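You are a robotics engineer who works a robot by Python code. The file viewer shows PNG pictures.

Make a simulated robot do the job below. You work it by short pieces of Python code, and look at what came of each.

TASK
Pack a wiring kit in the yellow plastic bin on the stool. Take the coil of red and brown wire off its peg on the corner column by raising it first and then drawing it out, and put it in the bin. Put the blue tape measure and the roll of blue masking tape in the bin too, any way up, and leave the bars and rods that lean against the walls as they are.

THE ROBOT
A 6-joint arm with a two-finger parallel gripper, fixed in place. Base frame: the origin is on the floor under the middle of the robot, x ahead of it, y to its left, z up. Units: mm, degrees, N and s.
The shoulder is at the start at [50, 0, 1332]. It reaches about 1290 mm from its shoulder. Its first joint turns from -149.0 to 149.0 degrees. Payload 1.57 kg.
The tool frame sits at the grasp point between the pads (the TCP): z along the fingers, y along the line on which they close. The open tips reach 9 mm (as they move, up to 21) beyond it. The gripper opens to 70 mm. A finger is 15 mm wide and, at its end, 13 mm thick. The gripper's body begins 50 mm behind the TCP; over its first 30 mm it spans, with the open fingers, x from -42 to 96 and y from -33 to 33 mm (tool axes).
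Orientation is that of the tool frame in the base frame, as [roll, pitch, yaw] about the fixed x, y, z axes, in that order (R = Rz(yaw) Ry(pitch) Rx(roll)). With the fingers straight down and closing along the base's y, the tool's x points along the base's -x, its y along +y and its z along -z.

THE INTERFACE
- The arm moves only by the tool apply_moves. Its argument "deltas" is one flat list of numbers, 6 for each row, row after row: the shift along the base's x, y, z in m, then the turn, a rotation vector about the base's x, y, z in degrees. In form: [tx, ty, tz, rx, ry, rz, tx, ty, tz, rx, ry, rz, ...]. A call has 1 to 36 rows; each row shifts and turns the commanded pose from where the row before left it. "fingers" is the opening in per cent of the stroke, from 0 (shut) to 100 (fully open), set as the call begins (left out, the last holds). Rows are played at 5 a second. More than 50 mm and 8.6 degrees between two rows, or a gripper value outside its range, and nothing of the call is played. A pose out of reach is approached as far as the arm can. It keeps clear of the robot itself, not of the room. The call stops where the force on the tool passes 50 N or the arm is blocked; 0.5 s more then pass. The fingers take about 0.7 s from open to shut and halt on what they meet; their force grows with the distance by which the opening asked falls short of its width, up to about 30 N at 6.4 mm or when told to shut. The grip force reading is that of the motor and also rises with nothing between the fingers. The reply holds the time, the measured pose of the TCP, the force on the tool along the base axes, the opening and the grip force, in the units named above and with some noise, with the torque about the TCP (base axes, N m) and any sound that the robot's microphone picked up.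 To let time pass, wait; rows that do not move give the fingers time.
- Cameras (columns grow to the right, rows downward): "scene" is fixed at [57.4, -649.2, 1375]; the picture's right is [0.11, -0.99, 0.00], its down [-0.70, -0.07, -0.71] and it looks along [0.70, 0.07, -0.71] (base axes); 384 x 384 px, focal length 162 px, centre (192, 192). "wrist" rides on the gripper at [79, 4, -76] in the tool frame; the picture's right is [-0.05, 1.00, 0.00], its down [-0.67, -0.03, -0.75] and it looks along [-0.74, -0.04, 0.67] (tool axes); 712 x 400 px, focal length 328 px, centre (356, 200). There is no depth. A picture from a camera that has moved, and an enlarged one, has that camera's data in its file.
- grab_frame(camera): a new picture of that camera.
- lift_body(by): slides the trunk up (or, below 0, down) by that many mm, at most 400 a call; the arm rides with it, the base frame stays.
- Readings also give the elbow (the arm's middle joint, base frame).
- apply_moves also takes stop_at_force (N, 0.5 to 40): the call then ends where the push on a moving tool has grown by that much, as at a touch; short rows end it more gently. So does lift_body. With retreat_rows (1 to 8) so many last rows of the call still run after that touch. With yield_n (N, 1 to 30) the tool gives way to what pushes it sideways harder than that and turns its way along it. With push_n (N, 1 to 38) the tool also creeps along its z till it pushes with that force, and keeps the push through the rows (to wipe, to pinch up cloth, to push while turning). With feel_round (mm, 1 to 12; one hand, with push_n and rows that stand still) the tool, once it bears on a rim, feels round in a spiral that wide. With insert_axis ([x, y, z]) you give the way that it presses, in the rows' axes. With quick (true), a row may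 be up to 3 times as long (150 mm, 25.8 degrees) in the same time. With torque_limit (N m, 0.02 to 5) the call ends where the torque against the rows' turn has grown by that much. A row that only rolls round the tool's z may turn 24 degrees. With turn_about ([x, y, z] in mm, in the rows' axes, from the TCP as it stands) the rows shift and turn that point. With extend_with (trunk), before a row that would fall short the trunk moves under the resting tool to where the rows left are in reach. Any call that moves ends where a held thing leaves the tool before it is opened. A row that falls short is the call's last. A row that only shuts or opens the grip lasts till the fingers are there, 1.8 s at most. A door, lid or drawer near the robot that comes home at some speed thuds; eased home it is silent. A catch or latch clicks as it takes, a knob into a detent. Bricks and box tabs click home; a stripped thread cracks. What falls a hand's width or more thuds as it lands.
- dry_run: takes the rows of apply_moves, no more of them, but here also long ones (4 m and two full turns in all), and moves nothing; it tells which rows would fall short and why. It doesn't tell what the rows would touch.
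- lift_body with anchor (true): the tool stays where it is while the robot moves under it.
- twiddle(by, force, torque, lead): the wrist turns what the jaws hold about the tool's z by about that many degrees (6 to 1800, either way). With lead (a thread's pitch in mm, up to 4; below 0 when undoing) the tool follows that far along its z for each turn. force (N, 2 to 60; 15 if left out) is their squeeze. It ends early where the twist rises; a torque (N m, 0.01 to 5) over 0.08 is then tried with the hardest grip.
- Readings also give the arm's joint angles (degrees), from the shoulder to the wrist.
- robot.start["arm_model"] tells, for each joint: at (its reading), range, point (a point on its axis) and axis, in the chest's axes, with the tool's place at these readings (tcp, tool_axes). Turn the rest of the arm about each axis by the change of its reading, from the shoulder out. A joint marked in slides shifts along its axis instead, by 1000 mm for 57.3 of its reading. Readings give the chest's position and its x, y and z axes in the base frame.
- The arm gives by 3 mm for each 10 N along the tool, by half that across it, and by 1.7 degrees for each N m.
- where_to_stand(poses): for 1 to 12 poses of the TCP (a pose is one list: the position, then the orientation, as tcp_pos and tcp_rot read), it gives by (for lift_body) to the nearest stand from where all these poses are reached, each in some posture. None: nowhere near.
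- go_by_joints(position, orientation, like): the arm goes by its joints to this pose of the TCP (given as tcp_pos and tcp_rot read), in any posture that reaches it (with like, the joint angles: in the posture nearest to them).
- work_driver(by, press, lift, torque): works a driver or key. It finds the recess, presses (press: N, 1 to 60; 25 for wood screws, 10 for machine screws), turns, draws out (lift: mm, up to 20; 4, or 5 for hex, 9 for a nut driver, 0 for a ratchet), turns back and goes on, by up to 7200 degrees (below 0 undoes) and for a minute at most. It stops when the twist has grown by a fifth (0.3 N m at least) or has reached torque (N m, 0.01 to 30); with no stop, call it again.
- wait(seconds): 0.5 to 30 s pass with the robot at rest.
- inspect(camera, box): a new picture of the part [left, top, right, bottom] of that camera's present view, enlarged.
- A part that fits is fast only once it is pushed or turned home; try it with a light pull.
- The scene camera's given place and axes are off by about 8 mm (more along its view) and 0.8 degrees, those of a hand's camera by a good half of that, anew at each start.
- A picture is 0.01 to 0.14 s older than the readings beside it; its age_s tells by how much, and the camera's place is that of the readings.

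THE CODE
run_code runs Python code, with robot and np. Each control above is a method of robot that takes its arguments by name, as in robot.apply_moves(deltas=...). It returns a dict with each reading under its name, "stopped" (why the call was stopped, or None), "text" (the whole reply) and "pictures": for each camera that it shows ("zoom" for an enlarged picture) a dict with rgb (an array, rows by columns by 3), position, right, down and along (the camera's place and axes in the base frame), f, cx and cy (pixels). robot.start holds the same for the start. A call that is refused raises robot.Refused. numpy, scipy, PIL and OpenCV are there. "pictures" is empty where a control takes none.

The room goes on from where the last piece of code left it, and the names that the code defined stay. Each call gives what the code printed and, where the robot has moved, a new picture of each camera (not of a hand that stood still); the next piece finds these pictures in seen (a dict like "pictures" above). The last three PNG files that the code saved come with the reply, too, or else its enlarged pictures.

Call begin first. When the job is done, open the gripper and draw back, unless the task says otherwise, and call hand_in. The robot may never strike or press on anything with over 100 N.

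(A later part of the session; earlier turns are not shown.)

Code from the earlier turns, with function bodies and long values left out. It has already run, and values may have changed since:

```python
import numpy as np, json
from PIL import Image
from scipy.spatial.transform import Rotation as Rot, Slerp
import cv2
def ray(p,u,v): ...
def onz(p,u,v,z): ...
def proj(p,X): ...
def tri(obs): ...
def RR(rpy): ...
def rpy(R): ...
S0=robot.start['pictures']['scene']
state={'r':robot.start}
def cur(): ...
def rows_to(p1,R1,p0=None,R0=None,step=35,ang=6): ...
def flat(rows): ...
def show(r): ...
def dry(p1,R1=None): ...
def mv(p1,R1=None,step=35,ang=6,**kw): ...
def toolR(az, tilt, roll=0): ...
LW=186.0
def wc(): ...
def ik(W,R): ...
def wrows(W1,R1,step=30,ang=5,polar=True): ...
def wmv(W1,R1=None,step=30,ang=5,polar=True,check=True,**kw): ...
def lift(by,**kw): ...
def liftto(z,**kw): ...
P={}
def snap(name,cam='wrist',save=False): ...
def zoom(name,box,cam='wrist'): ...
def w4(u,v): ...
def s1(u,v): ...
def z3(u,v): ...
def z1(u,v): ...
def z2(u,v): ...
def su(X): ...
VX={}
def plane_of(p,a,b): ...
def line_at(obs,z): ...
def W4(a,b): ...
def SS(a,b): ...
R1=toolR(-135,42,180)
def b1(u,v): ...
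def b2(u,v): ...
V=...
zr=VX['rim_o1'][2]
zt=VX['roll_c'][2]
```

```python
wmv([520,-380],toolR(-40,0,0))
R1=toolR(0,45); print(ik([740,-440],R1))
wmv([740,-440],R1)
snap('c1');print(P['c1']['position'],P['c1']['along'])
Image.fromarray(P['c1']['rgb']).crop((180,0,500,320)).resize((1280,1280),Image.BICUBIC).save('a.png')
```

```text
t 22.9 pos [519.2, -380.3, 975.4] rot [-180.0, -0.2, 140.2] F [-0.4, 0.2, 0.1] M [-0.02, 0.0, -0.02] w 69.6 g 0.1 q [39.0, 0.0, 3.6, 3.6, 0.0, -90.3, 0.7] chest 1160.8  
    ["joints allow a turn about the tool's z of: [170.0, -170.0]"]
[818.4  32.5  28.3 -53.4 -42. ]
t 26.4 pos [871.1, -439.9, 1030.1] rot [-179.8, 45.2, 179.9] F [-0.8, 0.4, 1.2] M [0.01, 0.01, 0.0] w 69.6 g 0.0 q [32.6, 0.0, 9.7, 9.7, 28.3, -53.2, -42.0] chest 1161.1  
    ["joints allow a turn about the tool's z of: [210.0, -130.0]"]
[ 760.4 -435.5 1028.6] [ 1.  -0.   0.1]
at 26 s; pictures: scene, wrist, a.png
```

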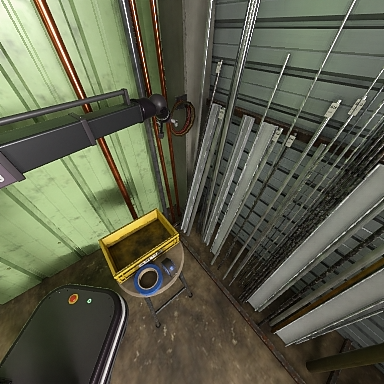

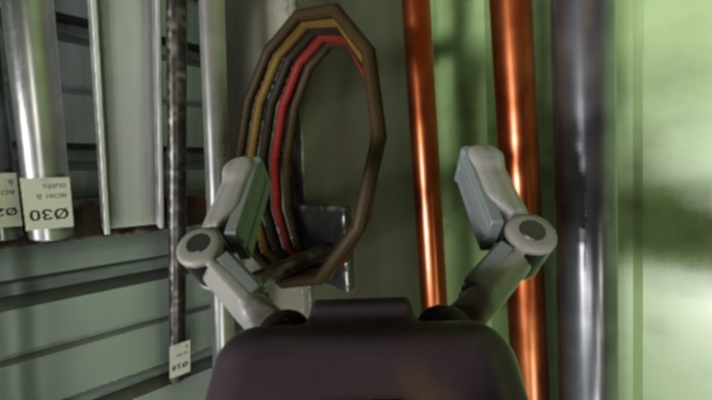

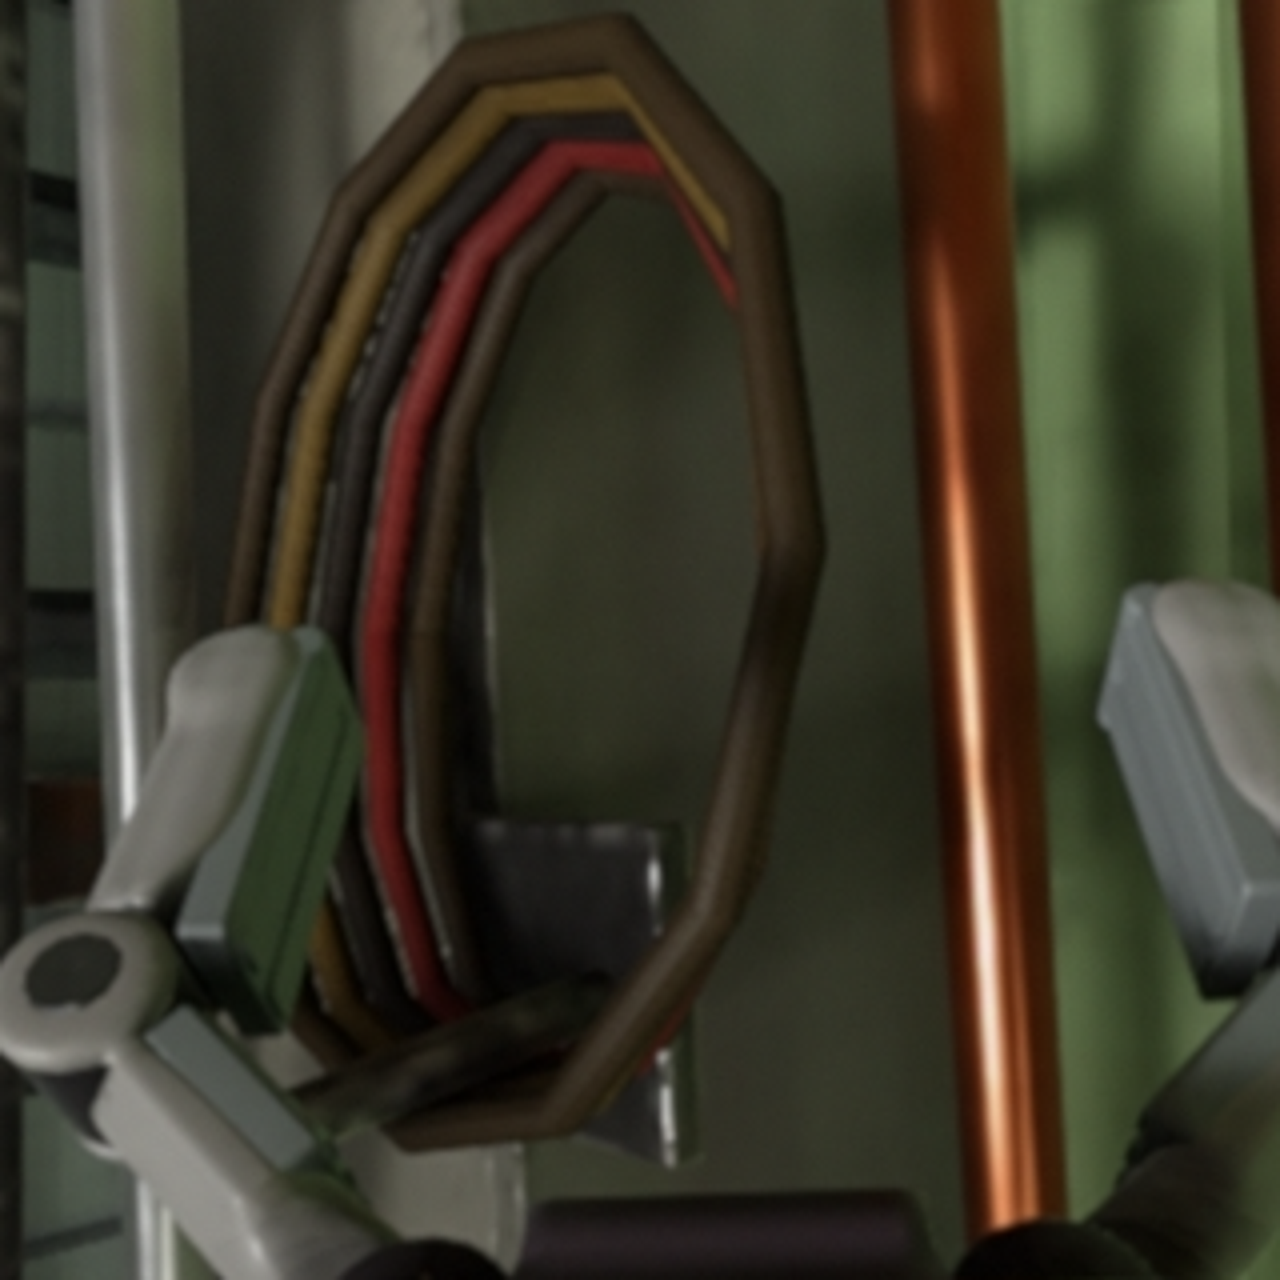

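```python
def c1(u,v): return (P['c1'],180+u/4,v/4)
V={'near3':[w4(952,592),z3(441,122),c1(792,545),z1(433,118)],'near2':[w4(888,845),z3(420,235),c1(715,912)],'near4':[w4(900,352),c1(755,200),z1(423,50)],
'near1':[w4(738,1005),z3(368,313),c1(558,1115)],'bot':[w4(577,188),z2(365,83),c1(470,65)],'far5':[w4(415,278),z2(329,125),c1(350,200)],'far4':[w4(308,430),z3(281,60),c1(275,400)],
'far3':[w4(272,628),z3(271,148),z2(287,262)],'redbot':[w4(620,267),c1(565,158),z2(397,106)],'redfar3':[w4(398,640),c1(380,640),z3(320,148)],'backfar3':[w4(440,640),c1(426,635),z3(337,148)],
'plateTL':[w4(712,1066),z3(428,342),c1(672,1165)]}
for k,o in V.items():
    X,e=tri(o);VX[k]=X;print(k,X,su(X),e)
A,B=VX['near3'],VX['near2']; t=(B-A)/np.linalg.norm(B-A); M=(A+B)/2
nrm=np.cross(t,M-P['c1']['position']); nrm/=np.linalg.norm(nrm)
print(np.round(t,3).tolist(),np.round(nrm,3).tolist(),M)
zt=np.cross(nrm,t); print(np.round(zt,3).tolist())
# other strands in that plane from w4
for k,(u,v) in dict(yel=(915,600),blk=(885,605),red=(862,610),back=(840,610)).items():
    o,d=ray(*w4(u,v)); X=o+d*((M-o)@nrm)/(d@nrm); print(k,X,su(X),(X-A)@zt)
```

```text
near3 [ 941.5 -429.6 1003.5] [ 969.5  362.  1003.5] [1.5, 0.8, 0.9, 0.8]
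near2 [ 946.2 -441.9 1052.4] [ 981.6  356.6 1052.4] [0.5, 3.2, 2.7]
near4 [ 951.2 -433.6  952.8] [979.2 366.  952.8] [0.8, 1.4, 0.7]
near1 [ 962.4 -469.1 1087. ] [1012.2  348.8 1087. ] [0.8, 1.0, 1.8]
bot [1009.5 -484.6  901.1] [1056.5  371.1  901.1] [0.3, 2.7, 3.0]
far5 [1040.4 -518.   913.3] [1101.9  369.4  913.3] [0.3, 2.1, 1.8]
far4 [1061.2 -544.1  947.6] [1135.1  365.6  947.6] [0.3, 2.6, 2.9]
far3 [1061.8 -555.2  998.8] [1143.4  358.2  998.8] [0.7, 1.5, 0.9]
redbot [1026.5 -469.   912. ] [1057.5  394.2  912. ] [0.2, 2.8, 2.9]
redfar3 [1064.5 -522.7 1003.1] [1122.3  383.1 1003.1] [1.6, 2.7, 1.1]
backfar3 [1064.  -511.4 1003.2] [1114.   390.8 1003.2] [1.5, 2.0, 0.5]
plateTL [1020.6 -453.2 1115.4] [1042.2  401.2 1115.4] [0.5, 2.4, 2.7]
[0.093, -0.243, 0.966] [0.002, 0.97, 0.244] [ 943.9 -435.8 1027.9]
[0.996, 0.021, -0.091]
yel [ 955.2 -429.3 1002.3] [ 979.   371.9 1002.3] 13.781933846026668
blk [ 968.1 -429.3 1002.1] [ 988.1  380.9 1002.1] 26.569812412436256
red [ 978.6 -429.4 1002.1] [ 995.6  388.3 1002.1] 37.02202360968528
back [ 989.8 -429.1 1001.1] [1003.3  396.5 1001.1] 48.33420567820992
at 26 s; pictures: none, as the robot has not moved
```

```python
Rg=Rot.from_matrix(np.stack([-t,nrm,zt],1)); G=M+14*zt; Wg=G-LW*zt
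print(G,Wg,ik(Wg,Rg),rpy(Rg))
wmv([690,Wg[1]],None,polar=False)
wmv([690,Wg[1]],Rg,polar=False)
liftto(G[2])
wmv([Wg[0]-65,Wg[1]],Rg,polar=False,fingers=55)
snap('g0')
print(proj(P['g0'],[A,B,M,G]))
```

```text
[ 957.8 -435.5 1026.7] [ 772.6 -439.3 1043.6] [845.7  31.3  80.3 -32.9 -67.7] [110.5  74.9 111. ]
t 27.6 pos [820.4, -440.5, 1031.1] rot [-179.8, 45.3, 179.9] F [-0.4, 0.6, -0.4] M [-0.01, 0.04, -0.02] w 69.6 g 0.1 q [34.5, 0.0, 8.4, 8.4, 29.6, -54.0, -44.2] chest 1161.1  
    ["joints allow a turn about the tool's z of: [210.0, -120.0]"]
t 29.9 pos [876.1, -434.5, 1145.6] rot [110.7, 75.2, 111.3] F [0.1, 0.9, -0.1] M [-0.02, -0.01, 0.01] w 69.6 g 0.1 q [34.4, 0.0, 8.5, 8.5, 81.1, -36.0, -68.9] chest 1161.0  
    ["joints allow a turn about the tool's z of: [0.0, 0.0]"]
t 31.7 pos [876.2, -435.3, 1027.5] rot [111.8, 74.9, 112.4] F [-0.3, 0.1, -0.9] M [0.0, -0.01, -0.01] w 69.6 g 0.1 q [34.4, 0.0, 8.5, 8.5, 80.6, -36.0, -68.4] chest 1044.2  
t 32.5 pos [893.1, -435.4, 1026.9] rot [109.2, 75.3, 109.9] F [-0.9, -0.1, 0.4] M [0.05, -0.02, 0.01] w 38.7 g 0.0 q [33.7, 0.0, 8.9, 8.9, 81.6, -35.2, -69.1] chest 1043.2  
    ["joints allow a turn about the tool's z of: [240.0, -100.0]"]
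[[352.7  63.6]
 [358.4 160.4]
 [355.9 118.2]
 [355.9 101.1]]
at 33 s; pictures: scene, wrist
```

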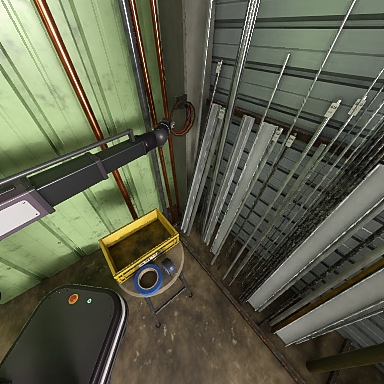

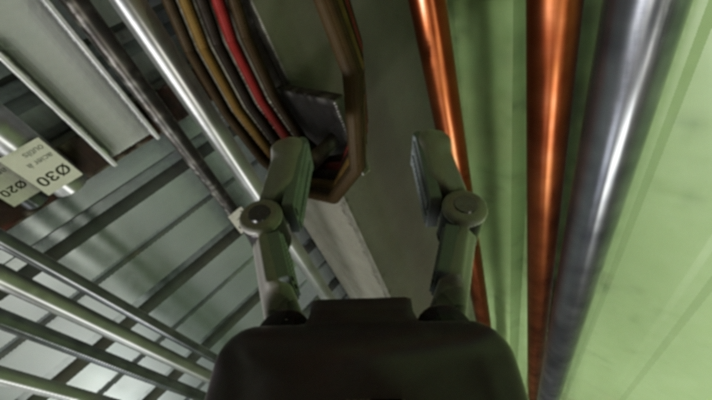

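```python
r=show(robot.wait(seconds=1.0)); F0=np.array(r['ft_force']); M0=np.array(r['moment'])
wmv([Wg[0],Wg[1]],Rg,polar=False,step=12,stop_at_force=5)
zoom('g1',[230,80,490,260])
```

```text
t 33.5 pos [893.0, -435.7, 1026.9] rot [109.2, 75.3, 109.9] F [-0.4, 0.5, 0.6] M [-0.03, -0.01, 0.0] w 38.7 g 0.1 q [33.7, 0.0, 8.9, 8.9, 81.6, -35.2, -69.1] chest 1043.1  
    ['mean force: [-0.05, 0.19, -0.14]']
t 36.7 pos [957.6, -436.2, 1026.8] rot [109.4, 74.8, 110.1] F [-0.1, 0.0, 0.3] M [0.01, 0.01, -0.02] w 38.7 g 0.1 q [31.3, 0.0, 10.5, 10.5, 80.7, -33.0, -67.7] chest 1043.1  
    ["joints allow a turn about the tool's z of: [240.0, -100.0]"]
at 37 s; pictures: scene, wrist, g1.png
```

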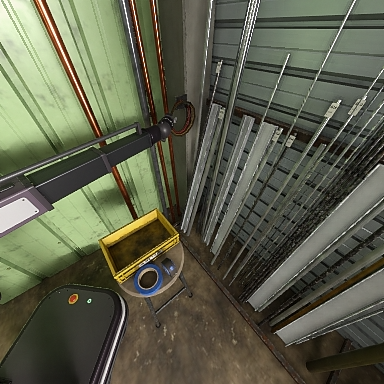

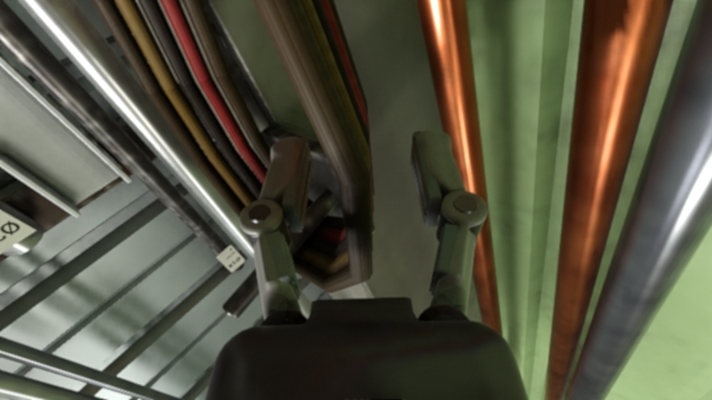

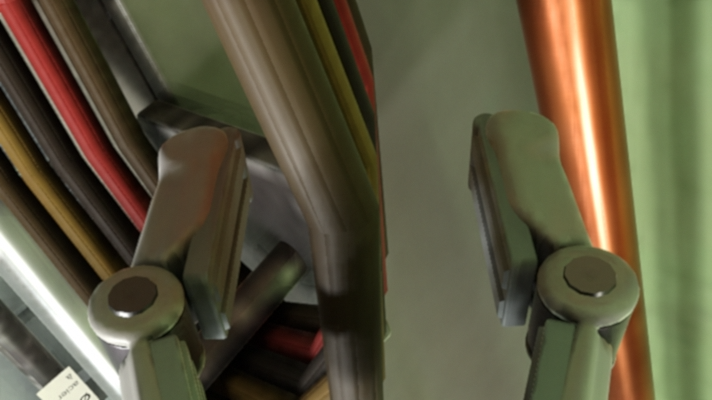

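```python
Z=[0]*6
show(robot.apply_moves(deltas=Z*2,fingers=25))
show(robot.apply_moves(deltas=Z*4,fingers=0))
r=show(robot.wait(seconds=1.0))
zoom('g2',[230,80,490,260])
```

```text
t 37.5 pos [957.6, -436.2, 1026.7] rot [109.5, 74.7, 110.2] F [-0.5, -0.4, -0.7] M [0.0, 0.02, -0.03] w 17.3 g 0.1 q [31.3, 0.0, 10.5, 10.5, 80.6, -33.0, -67.6] chest 1043.1  
    ['mean force: [-0.32, 0.21, 0.02]', "joints allow a turn about the tool's z of: [240.0, -100.0]"]
t 38.9 pos [957.4, -436.5, 1026.8] rot [109.7, 74.8, 110.4] F [-0.4, -2.0, 1.4] M [-0.08, -0.01, 0.02] w 8.8 g 29.7 q [31.3, 0.0, 10.5, 10.5, 80.6, -33.0, -67.8] chest 1043.2  
    ['mean force: [0.06, -0.96, 1.4]', "joints allow a turn about the tool's z of: [240.0, -100.0]"]
t 39.9 pos [957.4, -436.5, 1026.8] rot [109.7, 74.8, 110.4] F [0.4, -1.4, 1.3] M [-0.1, -0.01, 0.04] w 8.8 g 29.7 q [31.3, 0.0, 10.5, 10.5, 80.6, -33.0, -67.8] chest 1043.1  
    ['mean force: [0.3, -1.59, 1.97]']
at 40 s; pictures: scene, wrist, g2.png
```

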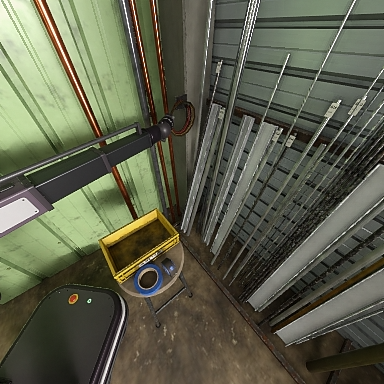

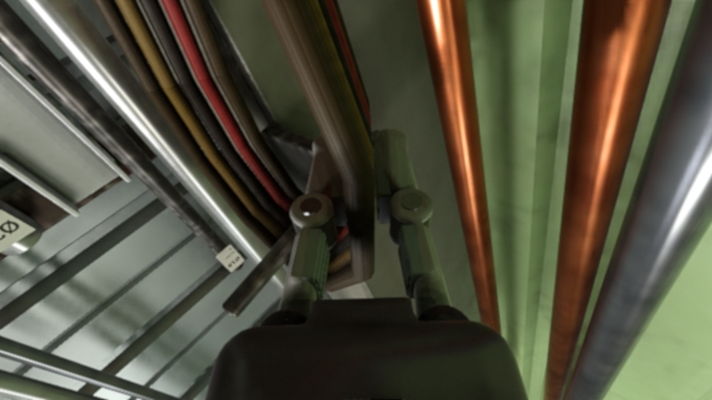

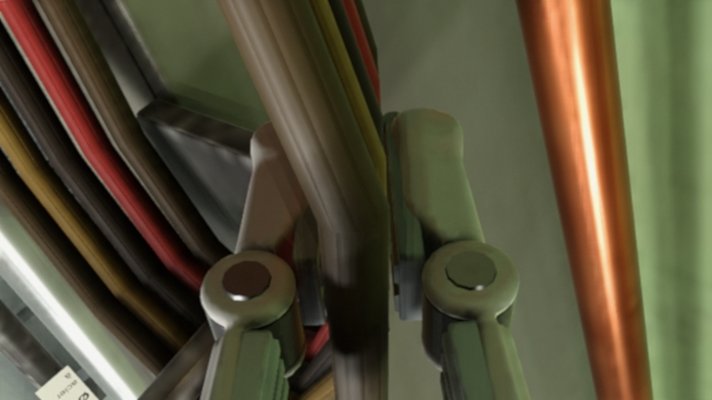

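```python
pG,RG=cur()
lift(20,stop_at_force=12)
r=show(robot.wait(seconds=0.6))
if not r['stopped']:
    lift(25,stop_at_force=8)
    r=show(robot.wait(seconds=1.0))
zoom('s2',[150,80,214,144],'scene')
```

```text
t 41.8 pos [958.2, -435.6, 1045.6] rot [110.8, 74.6, 111.4] F [-0.1, 0.5, -4.9] M [0.24, 0.24, -0.02] w 8.8 g 30.8 q [31.3, 0.0, 10.5, 10.5, 80.1, -33.0, -67.3] chest 1063.6  
t 42.4 pos [958.1, -436.7, 1045.3] rot [110.9, 74.6, 111.5] F [0.5, 0.1, -6.0] M [0.25, 0.24, 0.01] w 8.8 g 30.4 q [31.3, 0.0, 10.5, 10.5, 80.0, -33.0, -67.2] chest 1063.4  
    ['mean force: [0.11, -0.02, -5.17]']
t 44.7 pos [958.8, -434.4, 1068.7] rot [110.2, 74.6, 110.6] F [-0.1, -0.4, -5.1] M [0.27, 0.29, -0.1] w 8.8 g 30.4 q [31.3, 0.0, 10.5, 10.5, 80.3, -32.8, -67.4] chest 1085.7  
t 45.7 pos [958.8, -434.3, 1068.7] rot [110.2, 74.7, 110.7] F [-0.5, -0.6, -4.9] M [0.19, 0.25, -0.06] w 8.8 g 29.7 q [31.3, 0.0, 10.5, 10.5, 80.4, -32.8, -67.5] chest 1085.7  
    ['mean force: [-0.23, -0.4, -5.36]']
at 46 s; pictures: scene, wrist, s2.png
```

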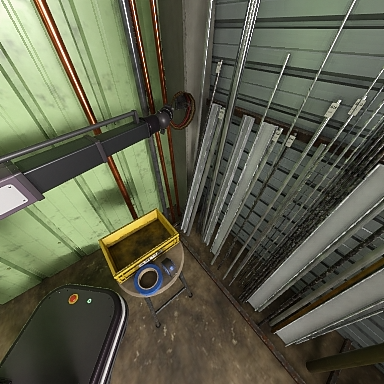

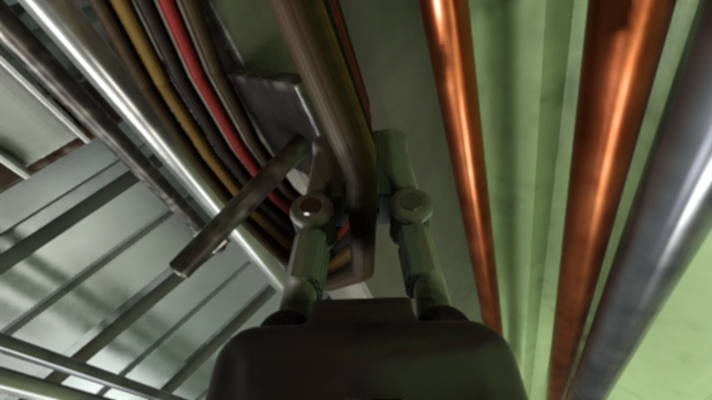

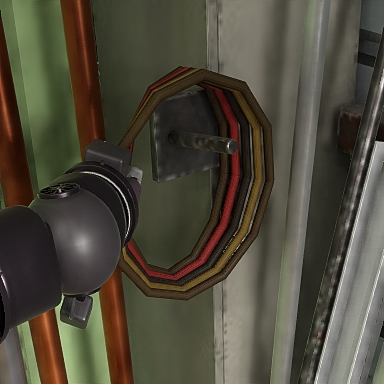

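```python
eS=np.array([1,-1,0])/2**.5; eU=np.array([1,1,0])/2**.5
W=wc()-70*eU-6*eS
r=wmv(W,None,polar=False,step=12,stop_at_force=5)
if not r['stopped']:
    W=wc()-65*eU-12*eS
    r=wmv(W,None,polar=False,step=12,stop_at_force=5)
zoom('s3',[155,85,235,165],'scene')
```

```text
t 49.2 pos [903.2, -480.9, 1069.9] rot [110.3, 74.7, 111.0] F [0.0, 0.3, -5.2] M [0.28, 0.21, -0.02] w 8.8 g 29.6 q [36.0, 0.0, 9.9, 9.9, 81.4, -37.6, -68.7] chest 1085.7  
    ["joints allow a turn about the tool's z of: [240.0, -100.0]"]
t 52.2 pos [850.0, -519.2, 1069.7] rot [110.3, 74.6, 111.0] F [0.2, 0.6, -5.0] M [0.25, 0.26, -0.01] w 8.8 g 29.9 q [40.4, 0.0, 9.3, 9.3, 82.1, -41.9, -69.7] chest 1085.7  
    ["joints allow a turn about the tool's z of: [240.0, -100.0]"]
at 52 s; pictures: scene, wrist, s3.png
```

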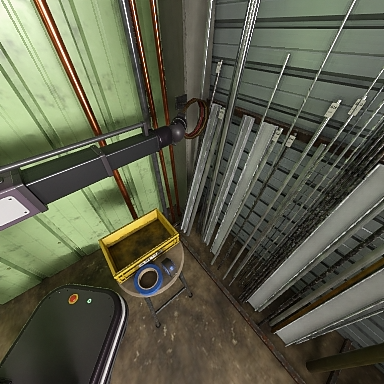

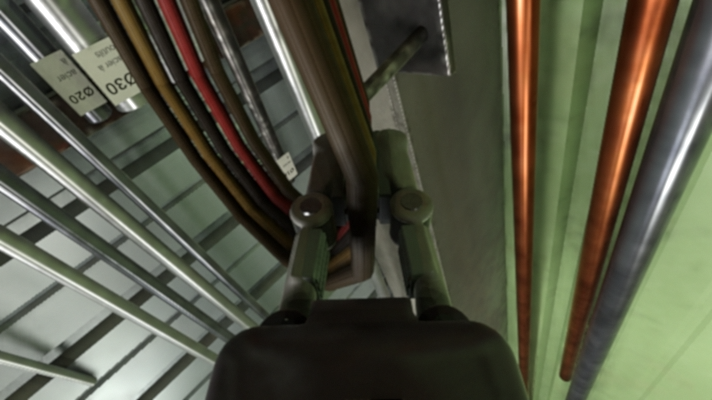

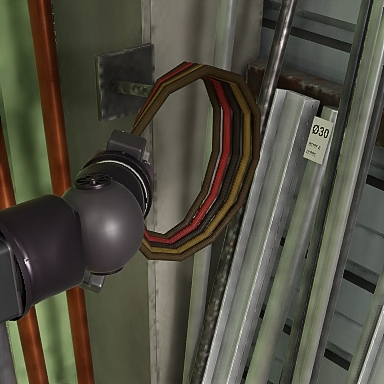

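```python
# coil model in the tool frame (front strand measured, back strand approximated)
front=np.array([su(x) for x in [VX[k] for k in ['near1','near2','near3','near4']]]+[[1010,368,916]]+[su(VX[k]) for k in ['bot','far5','far4','far3']]+[[1134,353,1051],[1104,349,1086],[1060,349,1100]])
def xyz(S): S=np.asarray(S,float); return np.stack([(S[...,0]+S[...,1])/2**.5,(S[...,1]-S[...,0])/2**.5,S[...,2]],-1)
cf=front.mean(0); back=cf+(front-cf)*[55/87,1,0.87]+[2,33,2]
CF=RG.inv().apply(xyz(front)-pG); CB=RG.inv().apply(xyz(back)-pG)
print(CF,CF.mean(0)); print(CB)
W=wc()-190*eS
wmv(W,None,polar=False,step=18)
lift(45)
```

```text
[[ -66.6  -16.7   -1.1]
 [ -25.     1.1  -13.5]
 [  25.7    0.9  -13.6]
 [  72.6  -15.5    0.5]
 [ 101.1  -44.3   26.3]
 [ 104.7  -77.7   61.9]
 [  81.9 -107.    90.8]
 [  40.5 -123.9  107.9]
 [ -11.7 -122.   103.7]
 [ -60.4 -106.3   88.8]
 [ -87.5  -79.8   62.2]
 [ -90.5  -46.2   30.7]] [  7.1 -61.4  45.4]
[[-58.5  -9.2  36.2]
 [-24.    2.   31.2]
 [ 19.5   0.4  33.6]
 [ 61.  -11.9  44.6]
 [ 87.5 -31.8  62.3]
 [ 93.3 -53.   85.9]
 [ 76.  -71.2 103.4]
 [ 41.8 -80.9 112.5]
 [ -3.2 -78.5 106.9]
 [-46.2 -66.8  95. ]
 [-71.5 -49.   76.4]
 [-76.6 -26.9  56.2]]
t 54.8 pos [714.7, -383.0, 1069.5] rot [110.5, 74.7, 111.0] F [0.0, 0.4, -5.3] M [0.23, 0.24, -0.01] w 8.8 g 29.9 q [38.9, 0.0, 3.9, 3.9, 81.8, -40.4, -69.3] chest 1085.7  
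    ["joints allow a turn about the tool's z of: [240.0, -100.0]"]
t 55.9 pos [716.3, -383.9, 1113.8] rot [110.7, 74.5, 111.2] F [0.5, 0.1, -4.8] M [0.23, 0.22, 0.04] w 8.8 g 29.8 q [38.9, 0.0, 3.9, 3.9, 81.7, -40.4, -69.3] chest 1132.3
at 56 s; pictures: scene, wrist
```

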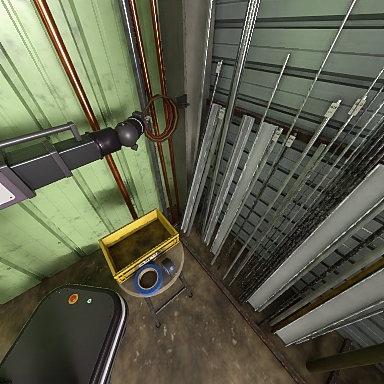

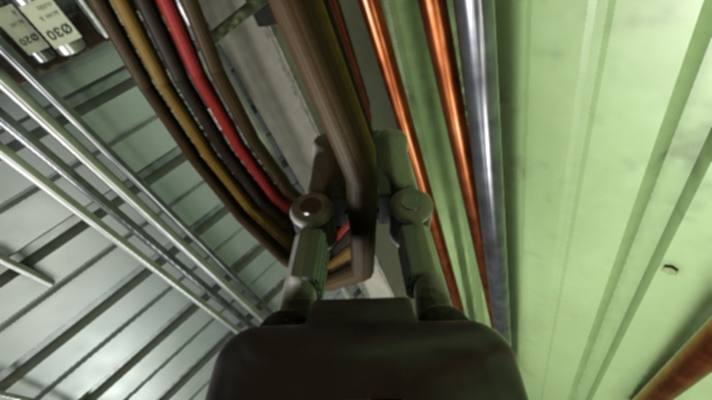

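```python
Rd=toolR(-44,0,0); W=xyz([600,95,0]); print(W,ik(W,Rd))
wmv(W,Rd,step=16,ang=3)
show(robot.wait(seconds=0.6))
zoom('s4',[90,150,210,300],'scene')
snap('p0')
```

```text
[ 491.4 -357.1    0. ] [567.8  39.    0.  -90.    5. ]
t 63.1 pos [489.3, -356.2, 948.2] rot [179.8, 0.1, 136.0] F [-0.1, 0.0, -6.4] M [0.2, -0.22, -0.02] w 8.8 g 29.6 q [39.1, 0.0, 2.5, 2.5, 0.1, -89.9, 5.1] chest 1134.4  
    ["joints allow a turn about the tool's z of: [160.0, -170.0]"]
t 63.7 pos [489.4, -356.1, 948.2] rot [179.8, 0.1, 136.0] F [0.4, 0.1, -4.5] M [0.16, -0.19, 0.02] w 8.8 g 29.6 q [39.1, 0.0, 2.5, 2.5, 0.1, -89.8, 5.1] chest 1134.4  
    ['mean force: [0.15, 0.04, -4.77]']
at 64 s; pictures: scene, wrist, s4.png
```

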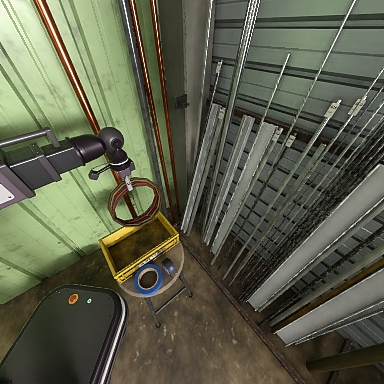

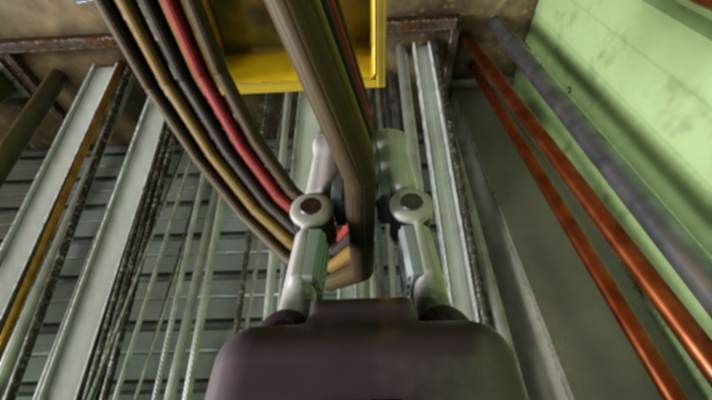

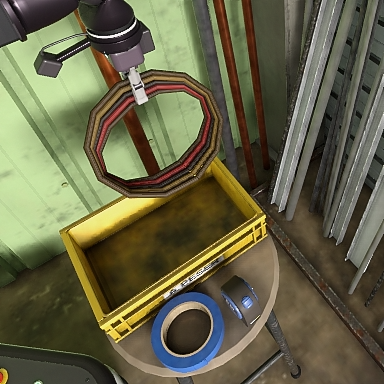

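```python
zoom('p0z',[190,0,400,118])
zoom('s5',[90,200,190,300],'scene')
Image.fromarray(P['s5']['rgb']).resize((1152,1152),Image.BICUBIC).save('a.png')
```

```text
at 64 s; pictures: p0z.png, s5.png, a.png
```

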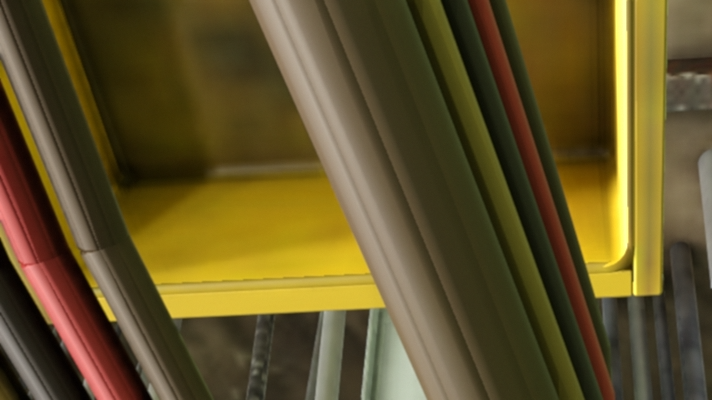

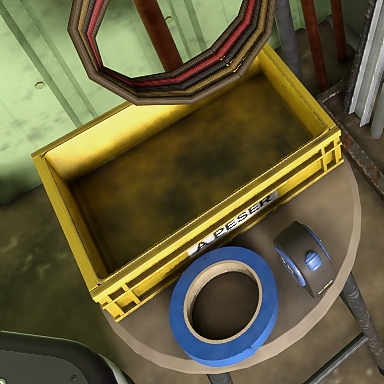

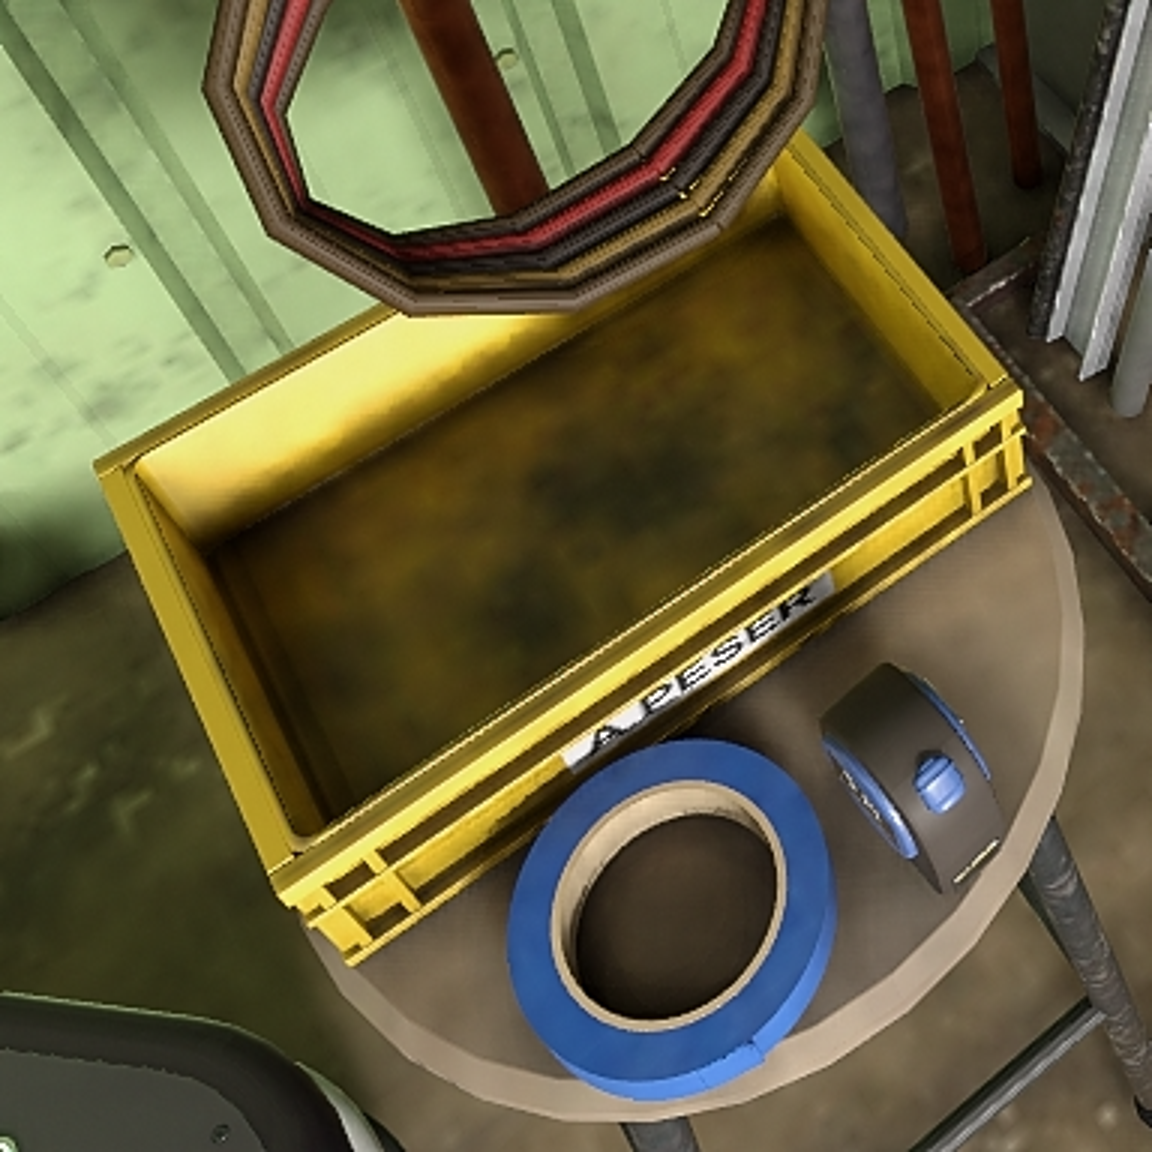

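```python
def s5(u,v): return (P['s5'],u/3,v/3)
def pz(u,v): return (P['p0z'],u,v)
V={'o4':[pz(662,295),b1(128,957)],'f4':[pz(612,160),b1(203,878)],'f1':[pz(115,188),b1(178,430)],'f4s':[pz(612,160),b1(203,878),s5(783,215)],'o1':[b1(80,349),b2(120,560),s5(1022,388)],'o2':[b1(1022,288),s5(277,893)],'o3':[b2(1034,1030+0*0),s5(93,463)],'button':[b1(399,24),b2(425,247),s5(938,783)],'roll':[b1(672,174),b2(689,354),s5(670,905)]}
for k,o in V.items():
    X,e=tri(o);VX[k]=X;print(k,X,su(X),e)
for z in (705,710,715):
    print(z,'rim in',[su(onz(*o,z)) for o in [pz(630,262),pz(165,287),b1(120,388),b1(988,330),b1(160,922),b2(160,597)]])
```

```text
o4 [ 571.7 -405.4  719.2] [690.9 117.6 719.2] [3.8, 3.8]
f4 [ 555.  -407.4  648.7] [680.5 104.4 648.7] [4.6, 4.6]
f1 [ 437.6 -522.1  658.3] [678.6 -59.8 658.3] [4.5, 4.5]
f4s [ 556.4 -408.4  646.9] [682.2 104.6 646.9] [4.1, 5.4, 2.1]
o1 [ 433.8 -546.7  718.1] [693.3 -79.8 718.1] [2.3, 3.4, 3.9]
o2 [ 229.  -341.9  723.3] [403.7 -79.8 723.3] [2.4, 2.4]
o3 [ 338.5 -251.9  777.5] [417.4  61.2 777.5] [9.8, 9.8]
button [ 291.6 -542.   700.5] [ 589.4 -177.   700.5] [1.2, 1.9, 0.8]
roll [ 253.9 -451.9  664.7] [ 499.1 -140.   664.7] [1.4, 2.4, 1.5]
705 rim in [array([689.9, 111.9, 705. ]), array([692.4, -32.1, 705. ]), array([683.3, -68.5, 705. ]), array([409. , -72.8, 705. ]), array([681.4, 105.7, 705. ]), array([682.2, -68.4, 705. ])]
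710 rim in [array([687.2, 111.7, 710. ]), array([689.7, -30.1, 710. ]), array([682. , -67.4, 710. ]), array([411. , -71.7, 710. ]), array([680.1, 104.7, 710. ]), array([681. , -69.1, 710. ])]
715 rim in [array([684.6, 111.5, 715. ]), array([687.1, -28. , 715. ]), array([680.8, -66.3, 715. ]), array([412.9, -70.6, 715. ]), array([678.9, 103.7, 715. ]), array([679.7, -69.7, 715. ])]
at 64 s; pictures: none, as the robot has not moved
```

```python
from scipy.optimize import least_squares
OBS={'near3':[w4(952,592),z3(441,122),c1(792,545),z1(433,118),s1(352,693)],'near2':[w4(888,845),z3(420,235),c1(715,912),s1(383,517)],'near4':[w4(900,352),c1(755,200),z1(423,50),s1(392,840),z2(433,120)],
'near1':[w4(738,1005),z3(368,313),c1(558,1115),s1(478,375)],'bot':[w4(577,188),z2(365,83),c1(470,65),s1(575,913)],'far5':[w4(415,278),z2(329,125),c1(350,200),s1(683,847)],'far4':[w4(308,430),z3(281,60),c1(275,400),s1(765,730)],
'far3':[w4(272,628),z3(271,148),z2(287,262),s1(803,573)],'far2':[w4(292,818),s1(793,422),z3(272,235)],'plateTL':[w4(712,1066),z3(428,342),c1(672,1165),z1(429,358),s1(452,212)],'tip':[w4(438,1075),z3(247,328),z1(263,316),s1(693,352)],
'o4':[pz(662,295),b1(128,957)],'f4':[pz(612,160),b1(203,878),s5(783,215)],'f1':[pz(115,188),b1(178,430)],'o1':[b1(80,349),b2(120,560),s5(1022,388)],'o2':[b1(1022,288),s5(277,893)],'button':[b1(399,24),b2(425,247),s5(938,783)],'roll':[b1(672,174),b2(689,354),s5(670,905)],
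'i2':[b1(992,325),s5(298,848)],'i1':[b1(115,378),b2(153,588),s5(988,385)],'estop':[(P['b1'],551,213),(P['b2'],550,268),(S0,73.5,298)],'green':[(P['b1'],523.5,189),(S0,89.5,300.5)]}
def isS(p): return abs(p['position'][0]-57.4)<1 and abs(p['position'][2]-1375)<1
CAL=np.zeros(12)
def fix(p,c=None):
    c=CAL if c is None else c
    k=c[6:] if isS(p) else c[:6]
    B=np.stack([p['right'],p['down'],p['along']],1); B2=B@Rot.from_rotvec(k[3:],degrees=True).as_matrix()
    return dict(position=p['position']+B@k[:3],right=B2[:,0],down=B2[:,1],along=B2[:,2],f=p['f'],cx=p['cx'],cy=p['cy'],rgb=p['rgb'])
keys=list(OBS)
def res(x):
    c=x[:12];out=[c[:3]/3,c[3:6]/.35,c[6:9]/[5,5,9],c[9:]/.6]
    for i,k in enumerate(keys):
        X=x[12+3*i:15+3*i]
        for p,u,v in OBS[k]:
            q=fix(p,c); out.append((proj(q,X)-[u,v])/p['f']/0.003)
    return np.concatenate(out)
x0=np.concatenate([np.zeros(12)]+[tri(OBS[k])[0] for k in keys])
s=least_squares(res,x0,loss='soft_l1'); CAL=s.x[:12]; print(CAL.round(2).tolist(),np.std(res(x0)),np.std(s.fun))
for i,k in enumerate(keys): VX[k+'_']=s.x[12+3*i:15+3*i]; print(k,su(VX[k+'_']))
```

```text
[-2.61, -2.47, -5.52, -0.58, -0.26, 0.15, 3.98, 2.11, 2.28, -0.15, -0.03, -0.21] 1.633179523081533 1.031972885764129
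near3 [ 971.2  359.2 1002.7]
near2 [ 983.9  354.  1053.4]
near4 [981.4 363.3 951.6]
near1 [1014.9  345.7 1087.9]
bot [1058.8  367.8  901. ]
far5 [1104.8  365.9  913.1]
far4 [1138.3  362.   947.1]
far3 [1147.4  354.3  999.9]
far2 [1139.1  349.  1049.6]
plateTL [1043.5  396.5 1116.3]
tip [1063.4  303.3 1096.2]
o4 [697.8 118.2 710.1]
f4 [687.2 104.8 637.8]
f1 [680.9 -62.5 657.3]
o1 [699.5 -80.3 710.4]
o2 [404.2 -81.9 713.8]
button [ 593.5 -179.4  693. ]
roll [ 501.3 -141.2  654.6]
i2 [413.5 -71.6 713.5]
i1 [689.  -70.7 710.7]
estop [123.5 168.6 302.3]
green [186.3 106.4 289.9]
at 64 s; pictures: none, as the robot has not moved
```

```python
def place_R(tilt): return Rot.from_rotvec(-tilt*eS,degrees=True)*toolR(-44.7,0,0)
Rp=place_R(9); print(su(Rp.as_matrix()[:,2]*100))
def coilpts(p,R): return np.array([su(x) for x in p+R.apply(np.vstack([CF,CB]))])
c=coilpts(np.zeros(3),Rp); print(c.min(0),c.max(0))
uT=-71+8+4.5-c[:,1].min(); sT=413+7+4.5-c[:,0].min(); print(sT,uT)
T=xyz([sT,uT,0]); W=T-LW*Rp.as_matrix()[:,2]; print(ik(W,Rp))
wmv(W,Rp,step=12,ang=2)
liftto(722+4.5-c[:,2].min())
def overlay(name,pts,scale=2):
    p=fix(P[name]); im=cv2.resize(p['rgb'],None,fx=scale,fy=scale,interpolation=cv2.INTER_CUBIC)
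    for u,v in proj(p,pts): cv2.circle(im,(int(u*scale),int(v*scale)),3,(0,255,255),-1)
    Image.fromarray(im).save(name+'.png')
zoom('s6',[90,180,200,290],'scene')
p,R=cur(); overlay('s6',p+R.apply(CF),3)
print(coilpts(p,R).min(0),coilpts(p,R).max(0))
```

```text
[  0.  -15.6 -98.8]
[-104.3 -139.5  -98.5] [90.7  3.3 13.3]
528.780122131306 80.97366494775761
[499.   36.4  -8.9 -91.3   8.2]
t 66.0 pos [433.9, -316.8, 950.9] rot [-170.9, -0.1, 134.9] F [0.2, 0.2, -5.3] M [0.21, -0.19, 0.0] w 8.8 g 29.6 q [36.2, 0.0, 0.6, 0.6, -9.0, -91.4, 8.7] chest 1134.3  
    ["joints allow a turn about the tool's z of: [160.0, -180.0]"]
t 67.8 pos [433.4, -318.5, 823.2] rot [-170.9, -0.1, 134.9] F [0.3, -0.9, -5.5] M [0.16, -0.25, -0.02] w 8.8 g 30.0 q [36.3, 0.0, 0.6, 0.6, -9.0, -91.4, 8.6] chest 1006.9  
[426.7 -58.1 724.9] [622.   84.4 836.5]
at 68 s; pictures: scene, wrist, s6.png
```

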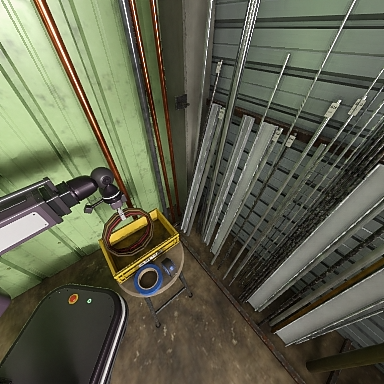

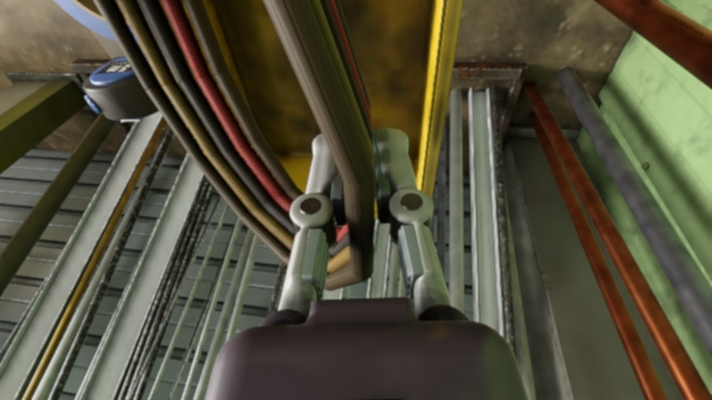

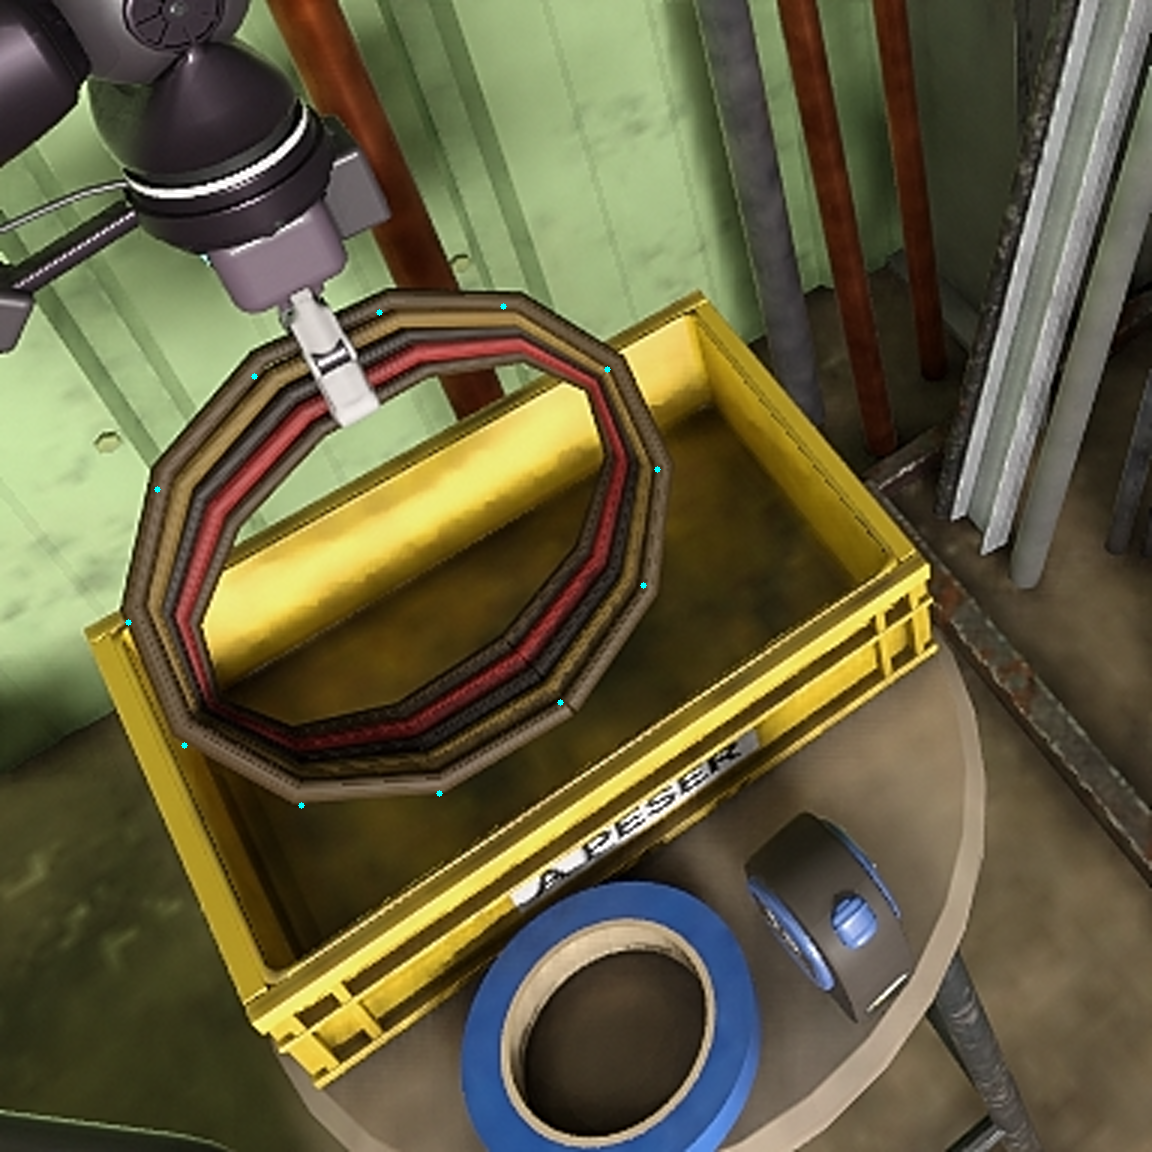

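```python
lift(-55,stop_at_force=2.5)
p,R=cur(); print(coilpts(p,R).min(0),coilpts(p,R).max(0))
if not state['r']['stopped']:
    lift(-40,stop_at_force=2.0)
show(robot.wait(seconds=0.8))
p,R=cur(); print(coilpts(p,R).min(0),coilpts(p,R).max(0))
zoom('s6',[90,195,190,295],'scene'); overlay('s6',p+R.apply(CF),3)
```

```text
t 71.7 pos [433.2, -316.3, 769.3] rot [-170.9, -0.1, 134.9] F [0.0, -0.2, -5.3] M [0.21, -0.25, -0.04] w 8.8 g 29.7 q [36.3, 0.0, 0.6, 0.6, -9.0, -91.4, 8.7] chest 954.5  
[425.1 -56.7 671. ] [620.3  85.8 782.6]
t 74.7 pos [432.0, -315.4, 729.5] rot [-171.0, -0.1, 135.1] F [-0.5, 0.5, -5.2] M [0.19, -0.22, 0.01] w 8.8 g 30.3 q [36.2, 0.0, 0.6, 0.6, -9.0, -91.4, 8.7] chest 912.6  
t 75.5 pos [432.0, -315.4, 729.5] rot [-170.9, -0.1, 134.9] F [-0.2, -0.3, -4.5] M [0.16, -0.22, 0.03] w 8.8 g 29.5 q [36.2, 0.0, 0.6, 0.6, -9.0, -91.4, 8.7] chest 912.7  
    ['mean force: [-0.01, 0.15, -4.78]']
[423.6 -56.9 631.2] [618.8  85.6 742.8]
at 76 s; pictures: scene, wrist, s6.png
```

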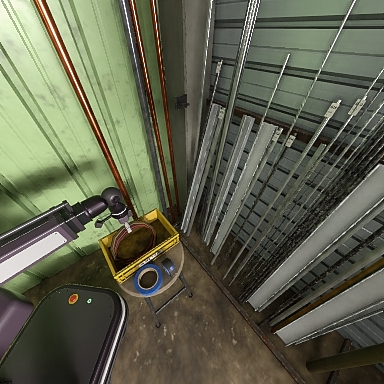

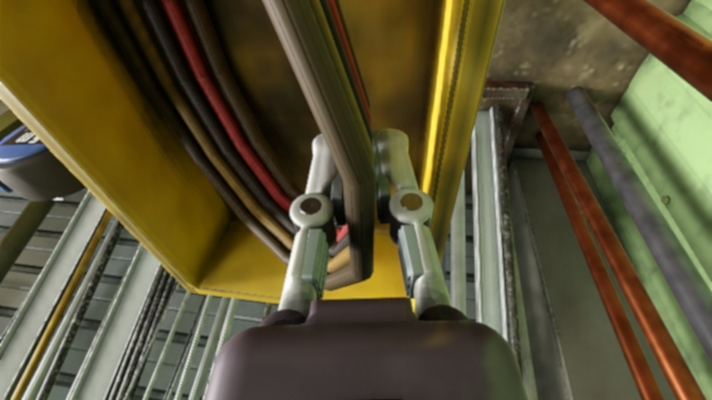

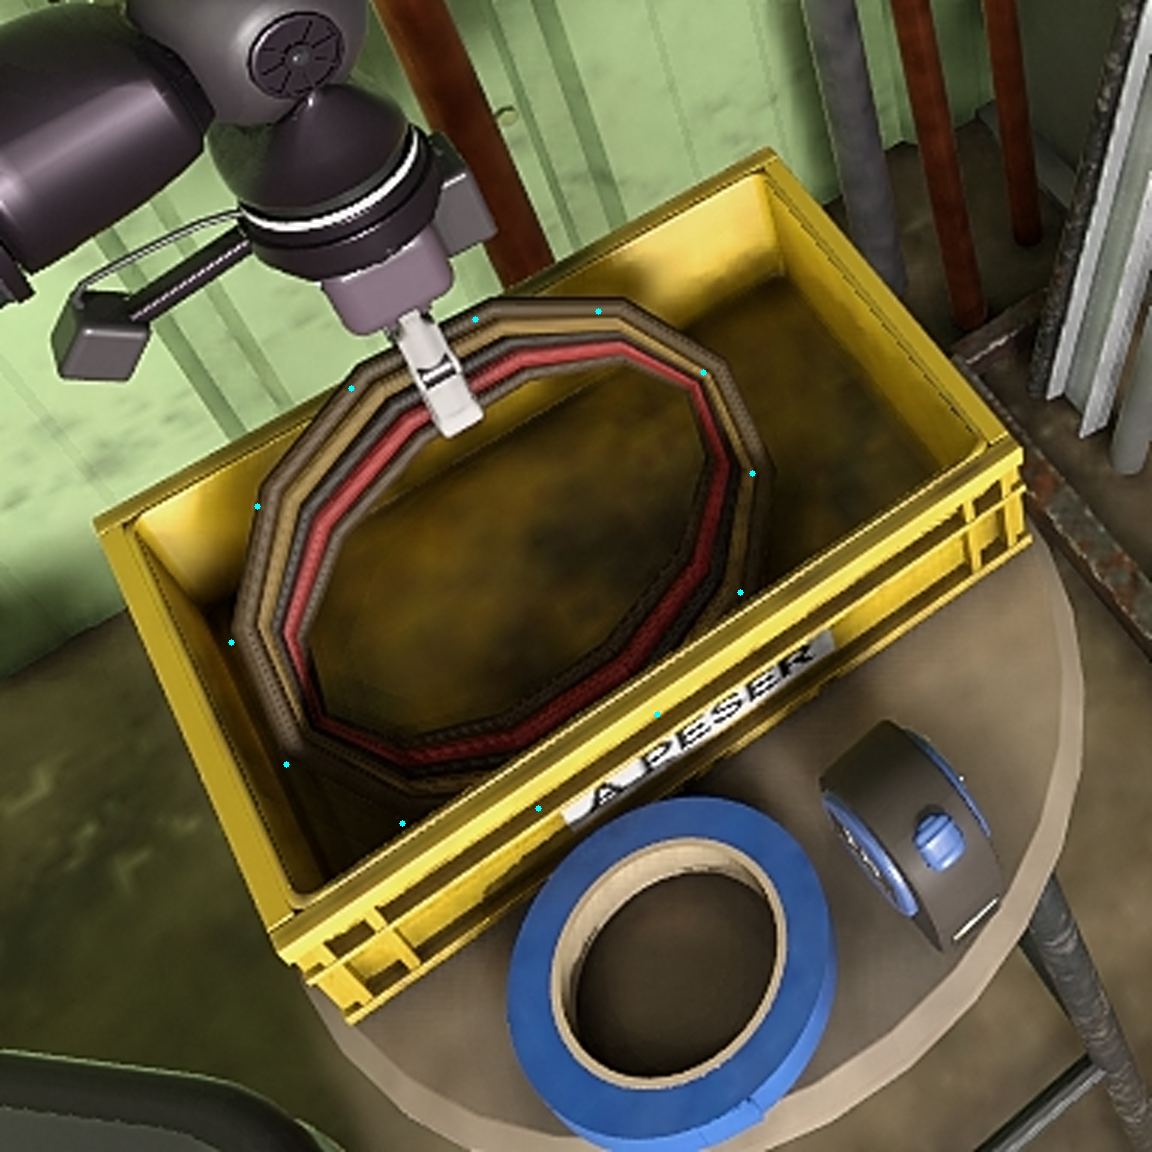

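```python
wmv(wc()-4*eU,None,step=2,polar=False,stop_at_force=2.5)
r=lift(-14,stop_at_force=1.8)
show(robot.wait(seconds=0.8))
p,R=cur(); print(su(p),coilpts(p,R).min(0),coilpts(p,R).max(0))
```

```text
t 76.5 pos [431.4, -320.7, 729.7] rot [-170.9, -0.1, 135.1] F [-0.6, 0.1, -5.0] M [0.21, -0.21, -0.02] w 8.8 g 30.0 q [36.7, 0.0, 0.6, 0.6, -9.0, -91.4, 8.2] chest 912.7  
    ["joints allow a turn about the tool's z of: [160.0, -180.0]"]
t 77.3 pos [431.2, -319.8, 730.8] rot [-170.9, 0.0, 134.8] F [0.2, 0.2, -4.5] M [0.17, -0.25, -0.01] w 8.8 g 29.6 q [36.7, 0.0, 0.6, 0.6, -8.9, -91.3, 8.2] chest 913.5 STOP the force on the tool changed by as much as was asked; the commanded pose is now the measured one
    ['stopped: the force on the tool changed by as much as was asked; the commanded pose is now the measured one']
t 78.2 pos [431.4, -319.8, 730.8] rot [-170.8, -0.1, 134.8] F [-0.5, -0.6, -4.3] M [0.19, -0.23, -0.03] w 8.8 g 30.1 q [36.7, 0.0, 0.6, 0.6, -9.0, -91.4, 8.3] chest 913.4  
    ['mean force: [0.05, 0.12, -4.8]']
[531.2  78.9 730.8] [426.1 -60.5 632.7] [621.4  82.1 744.1]
at 78 s; pictures: scene, wrist
```

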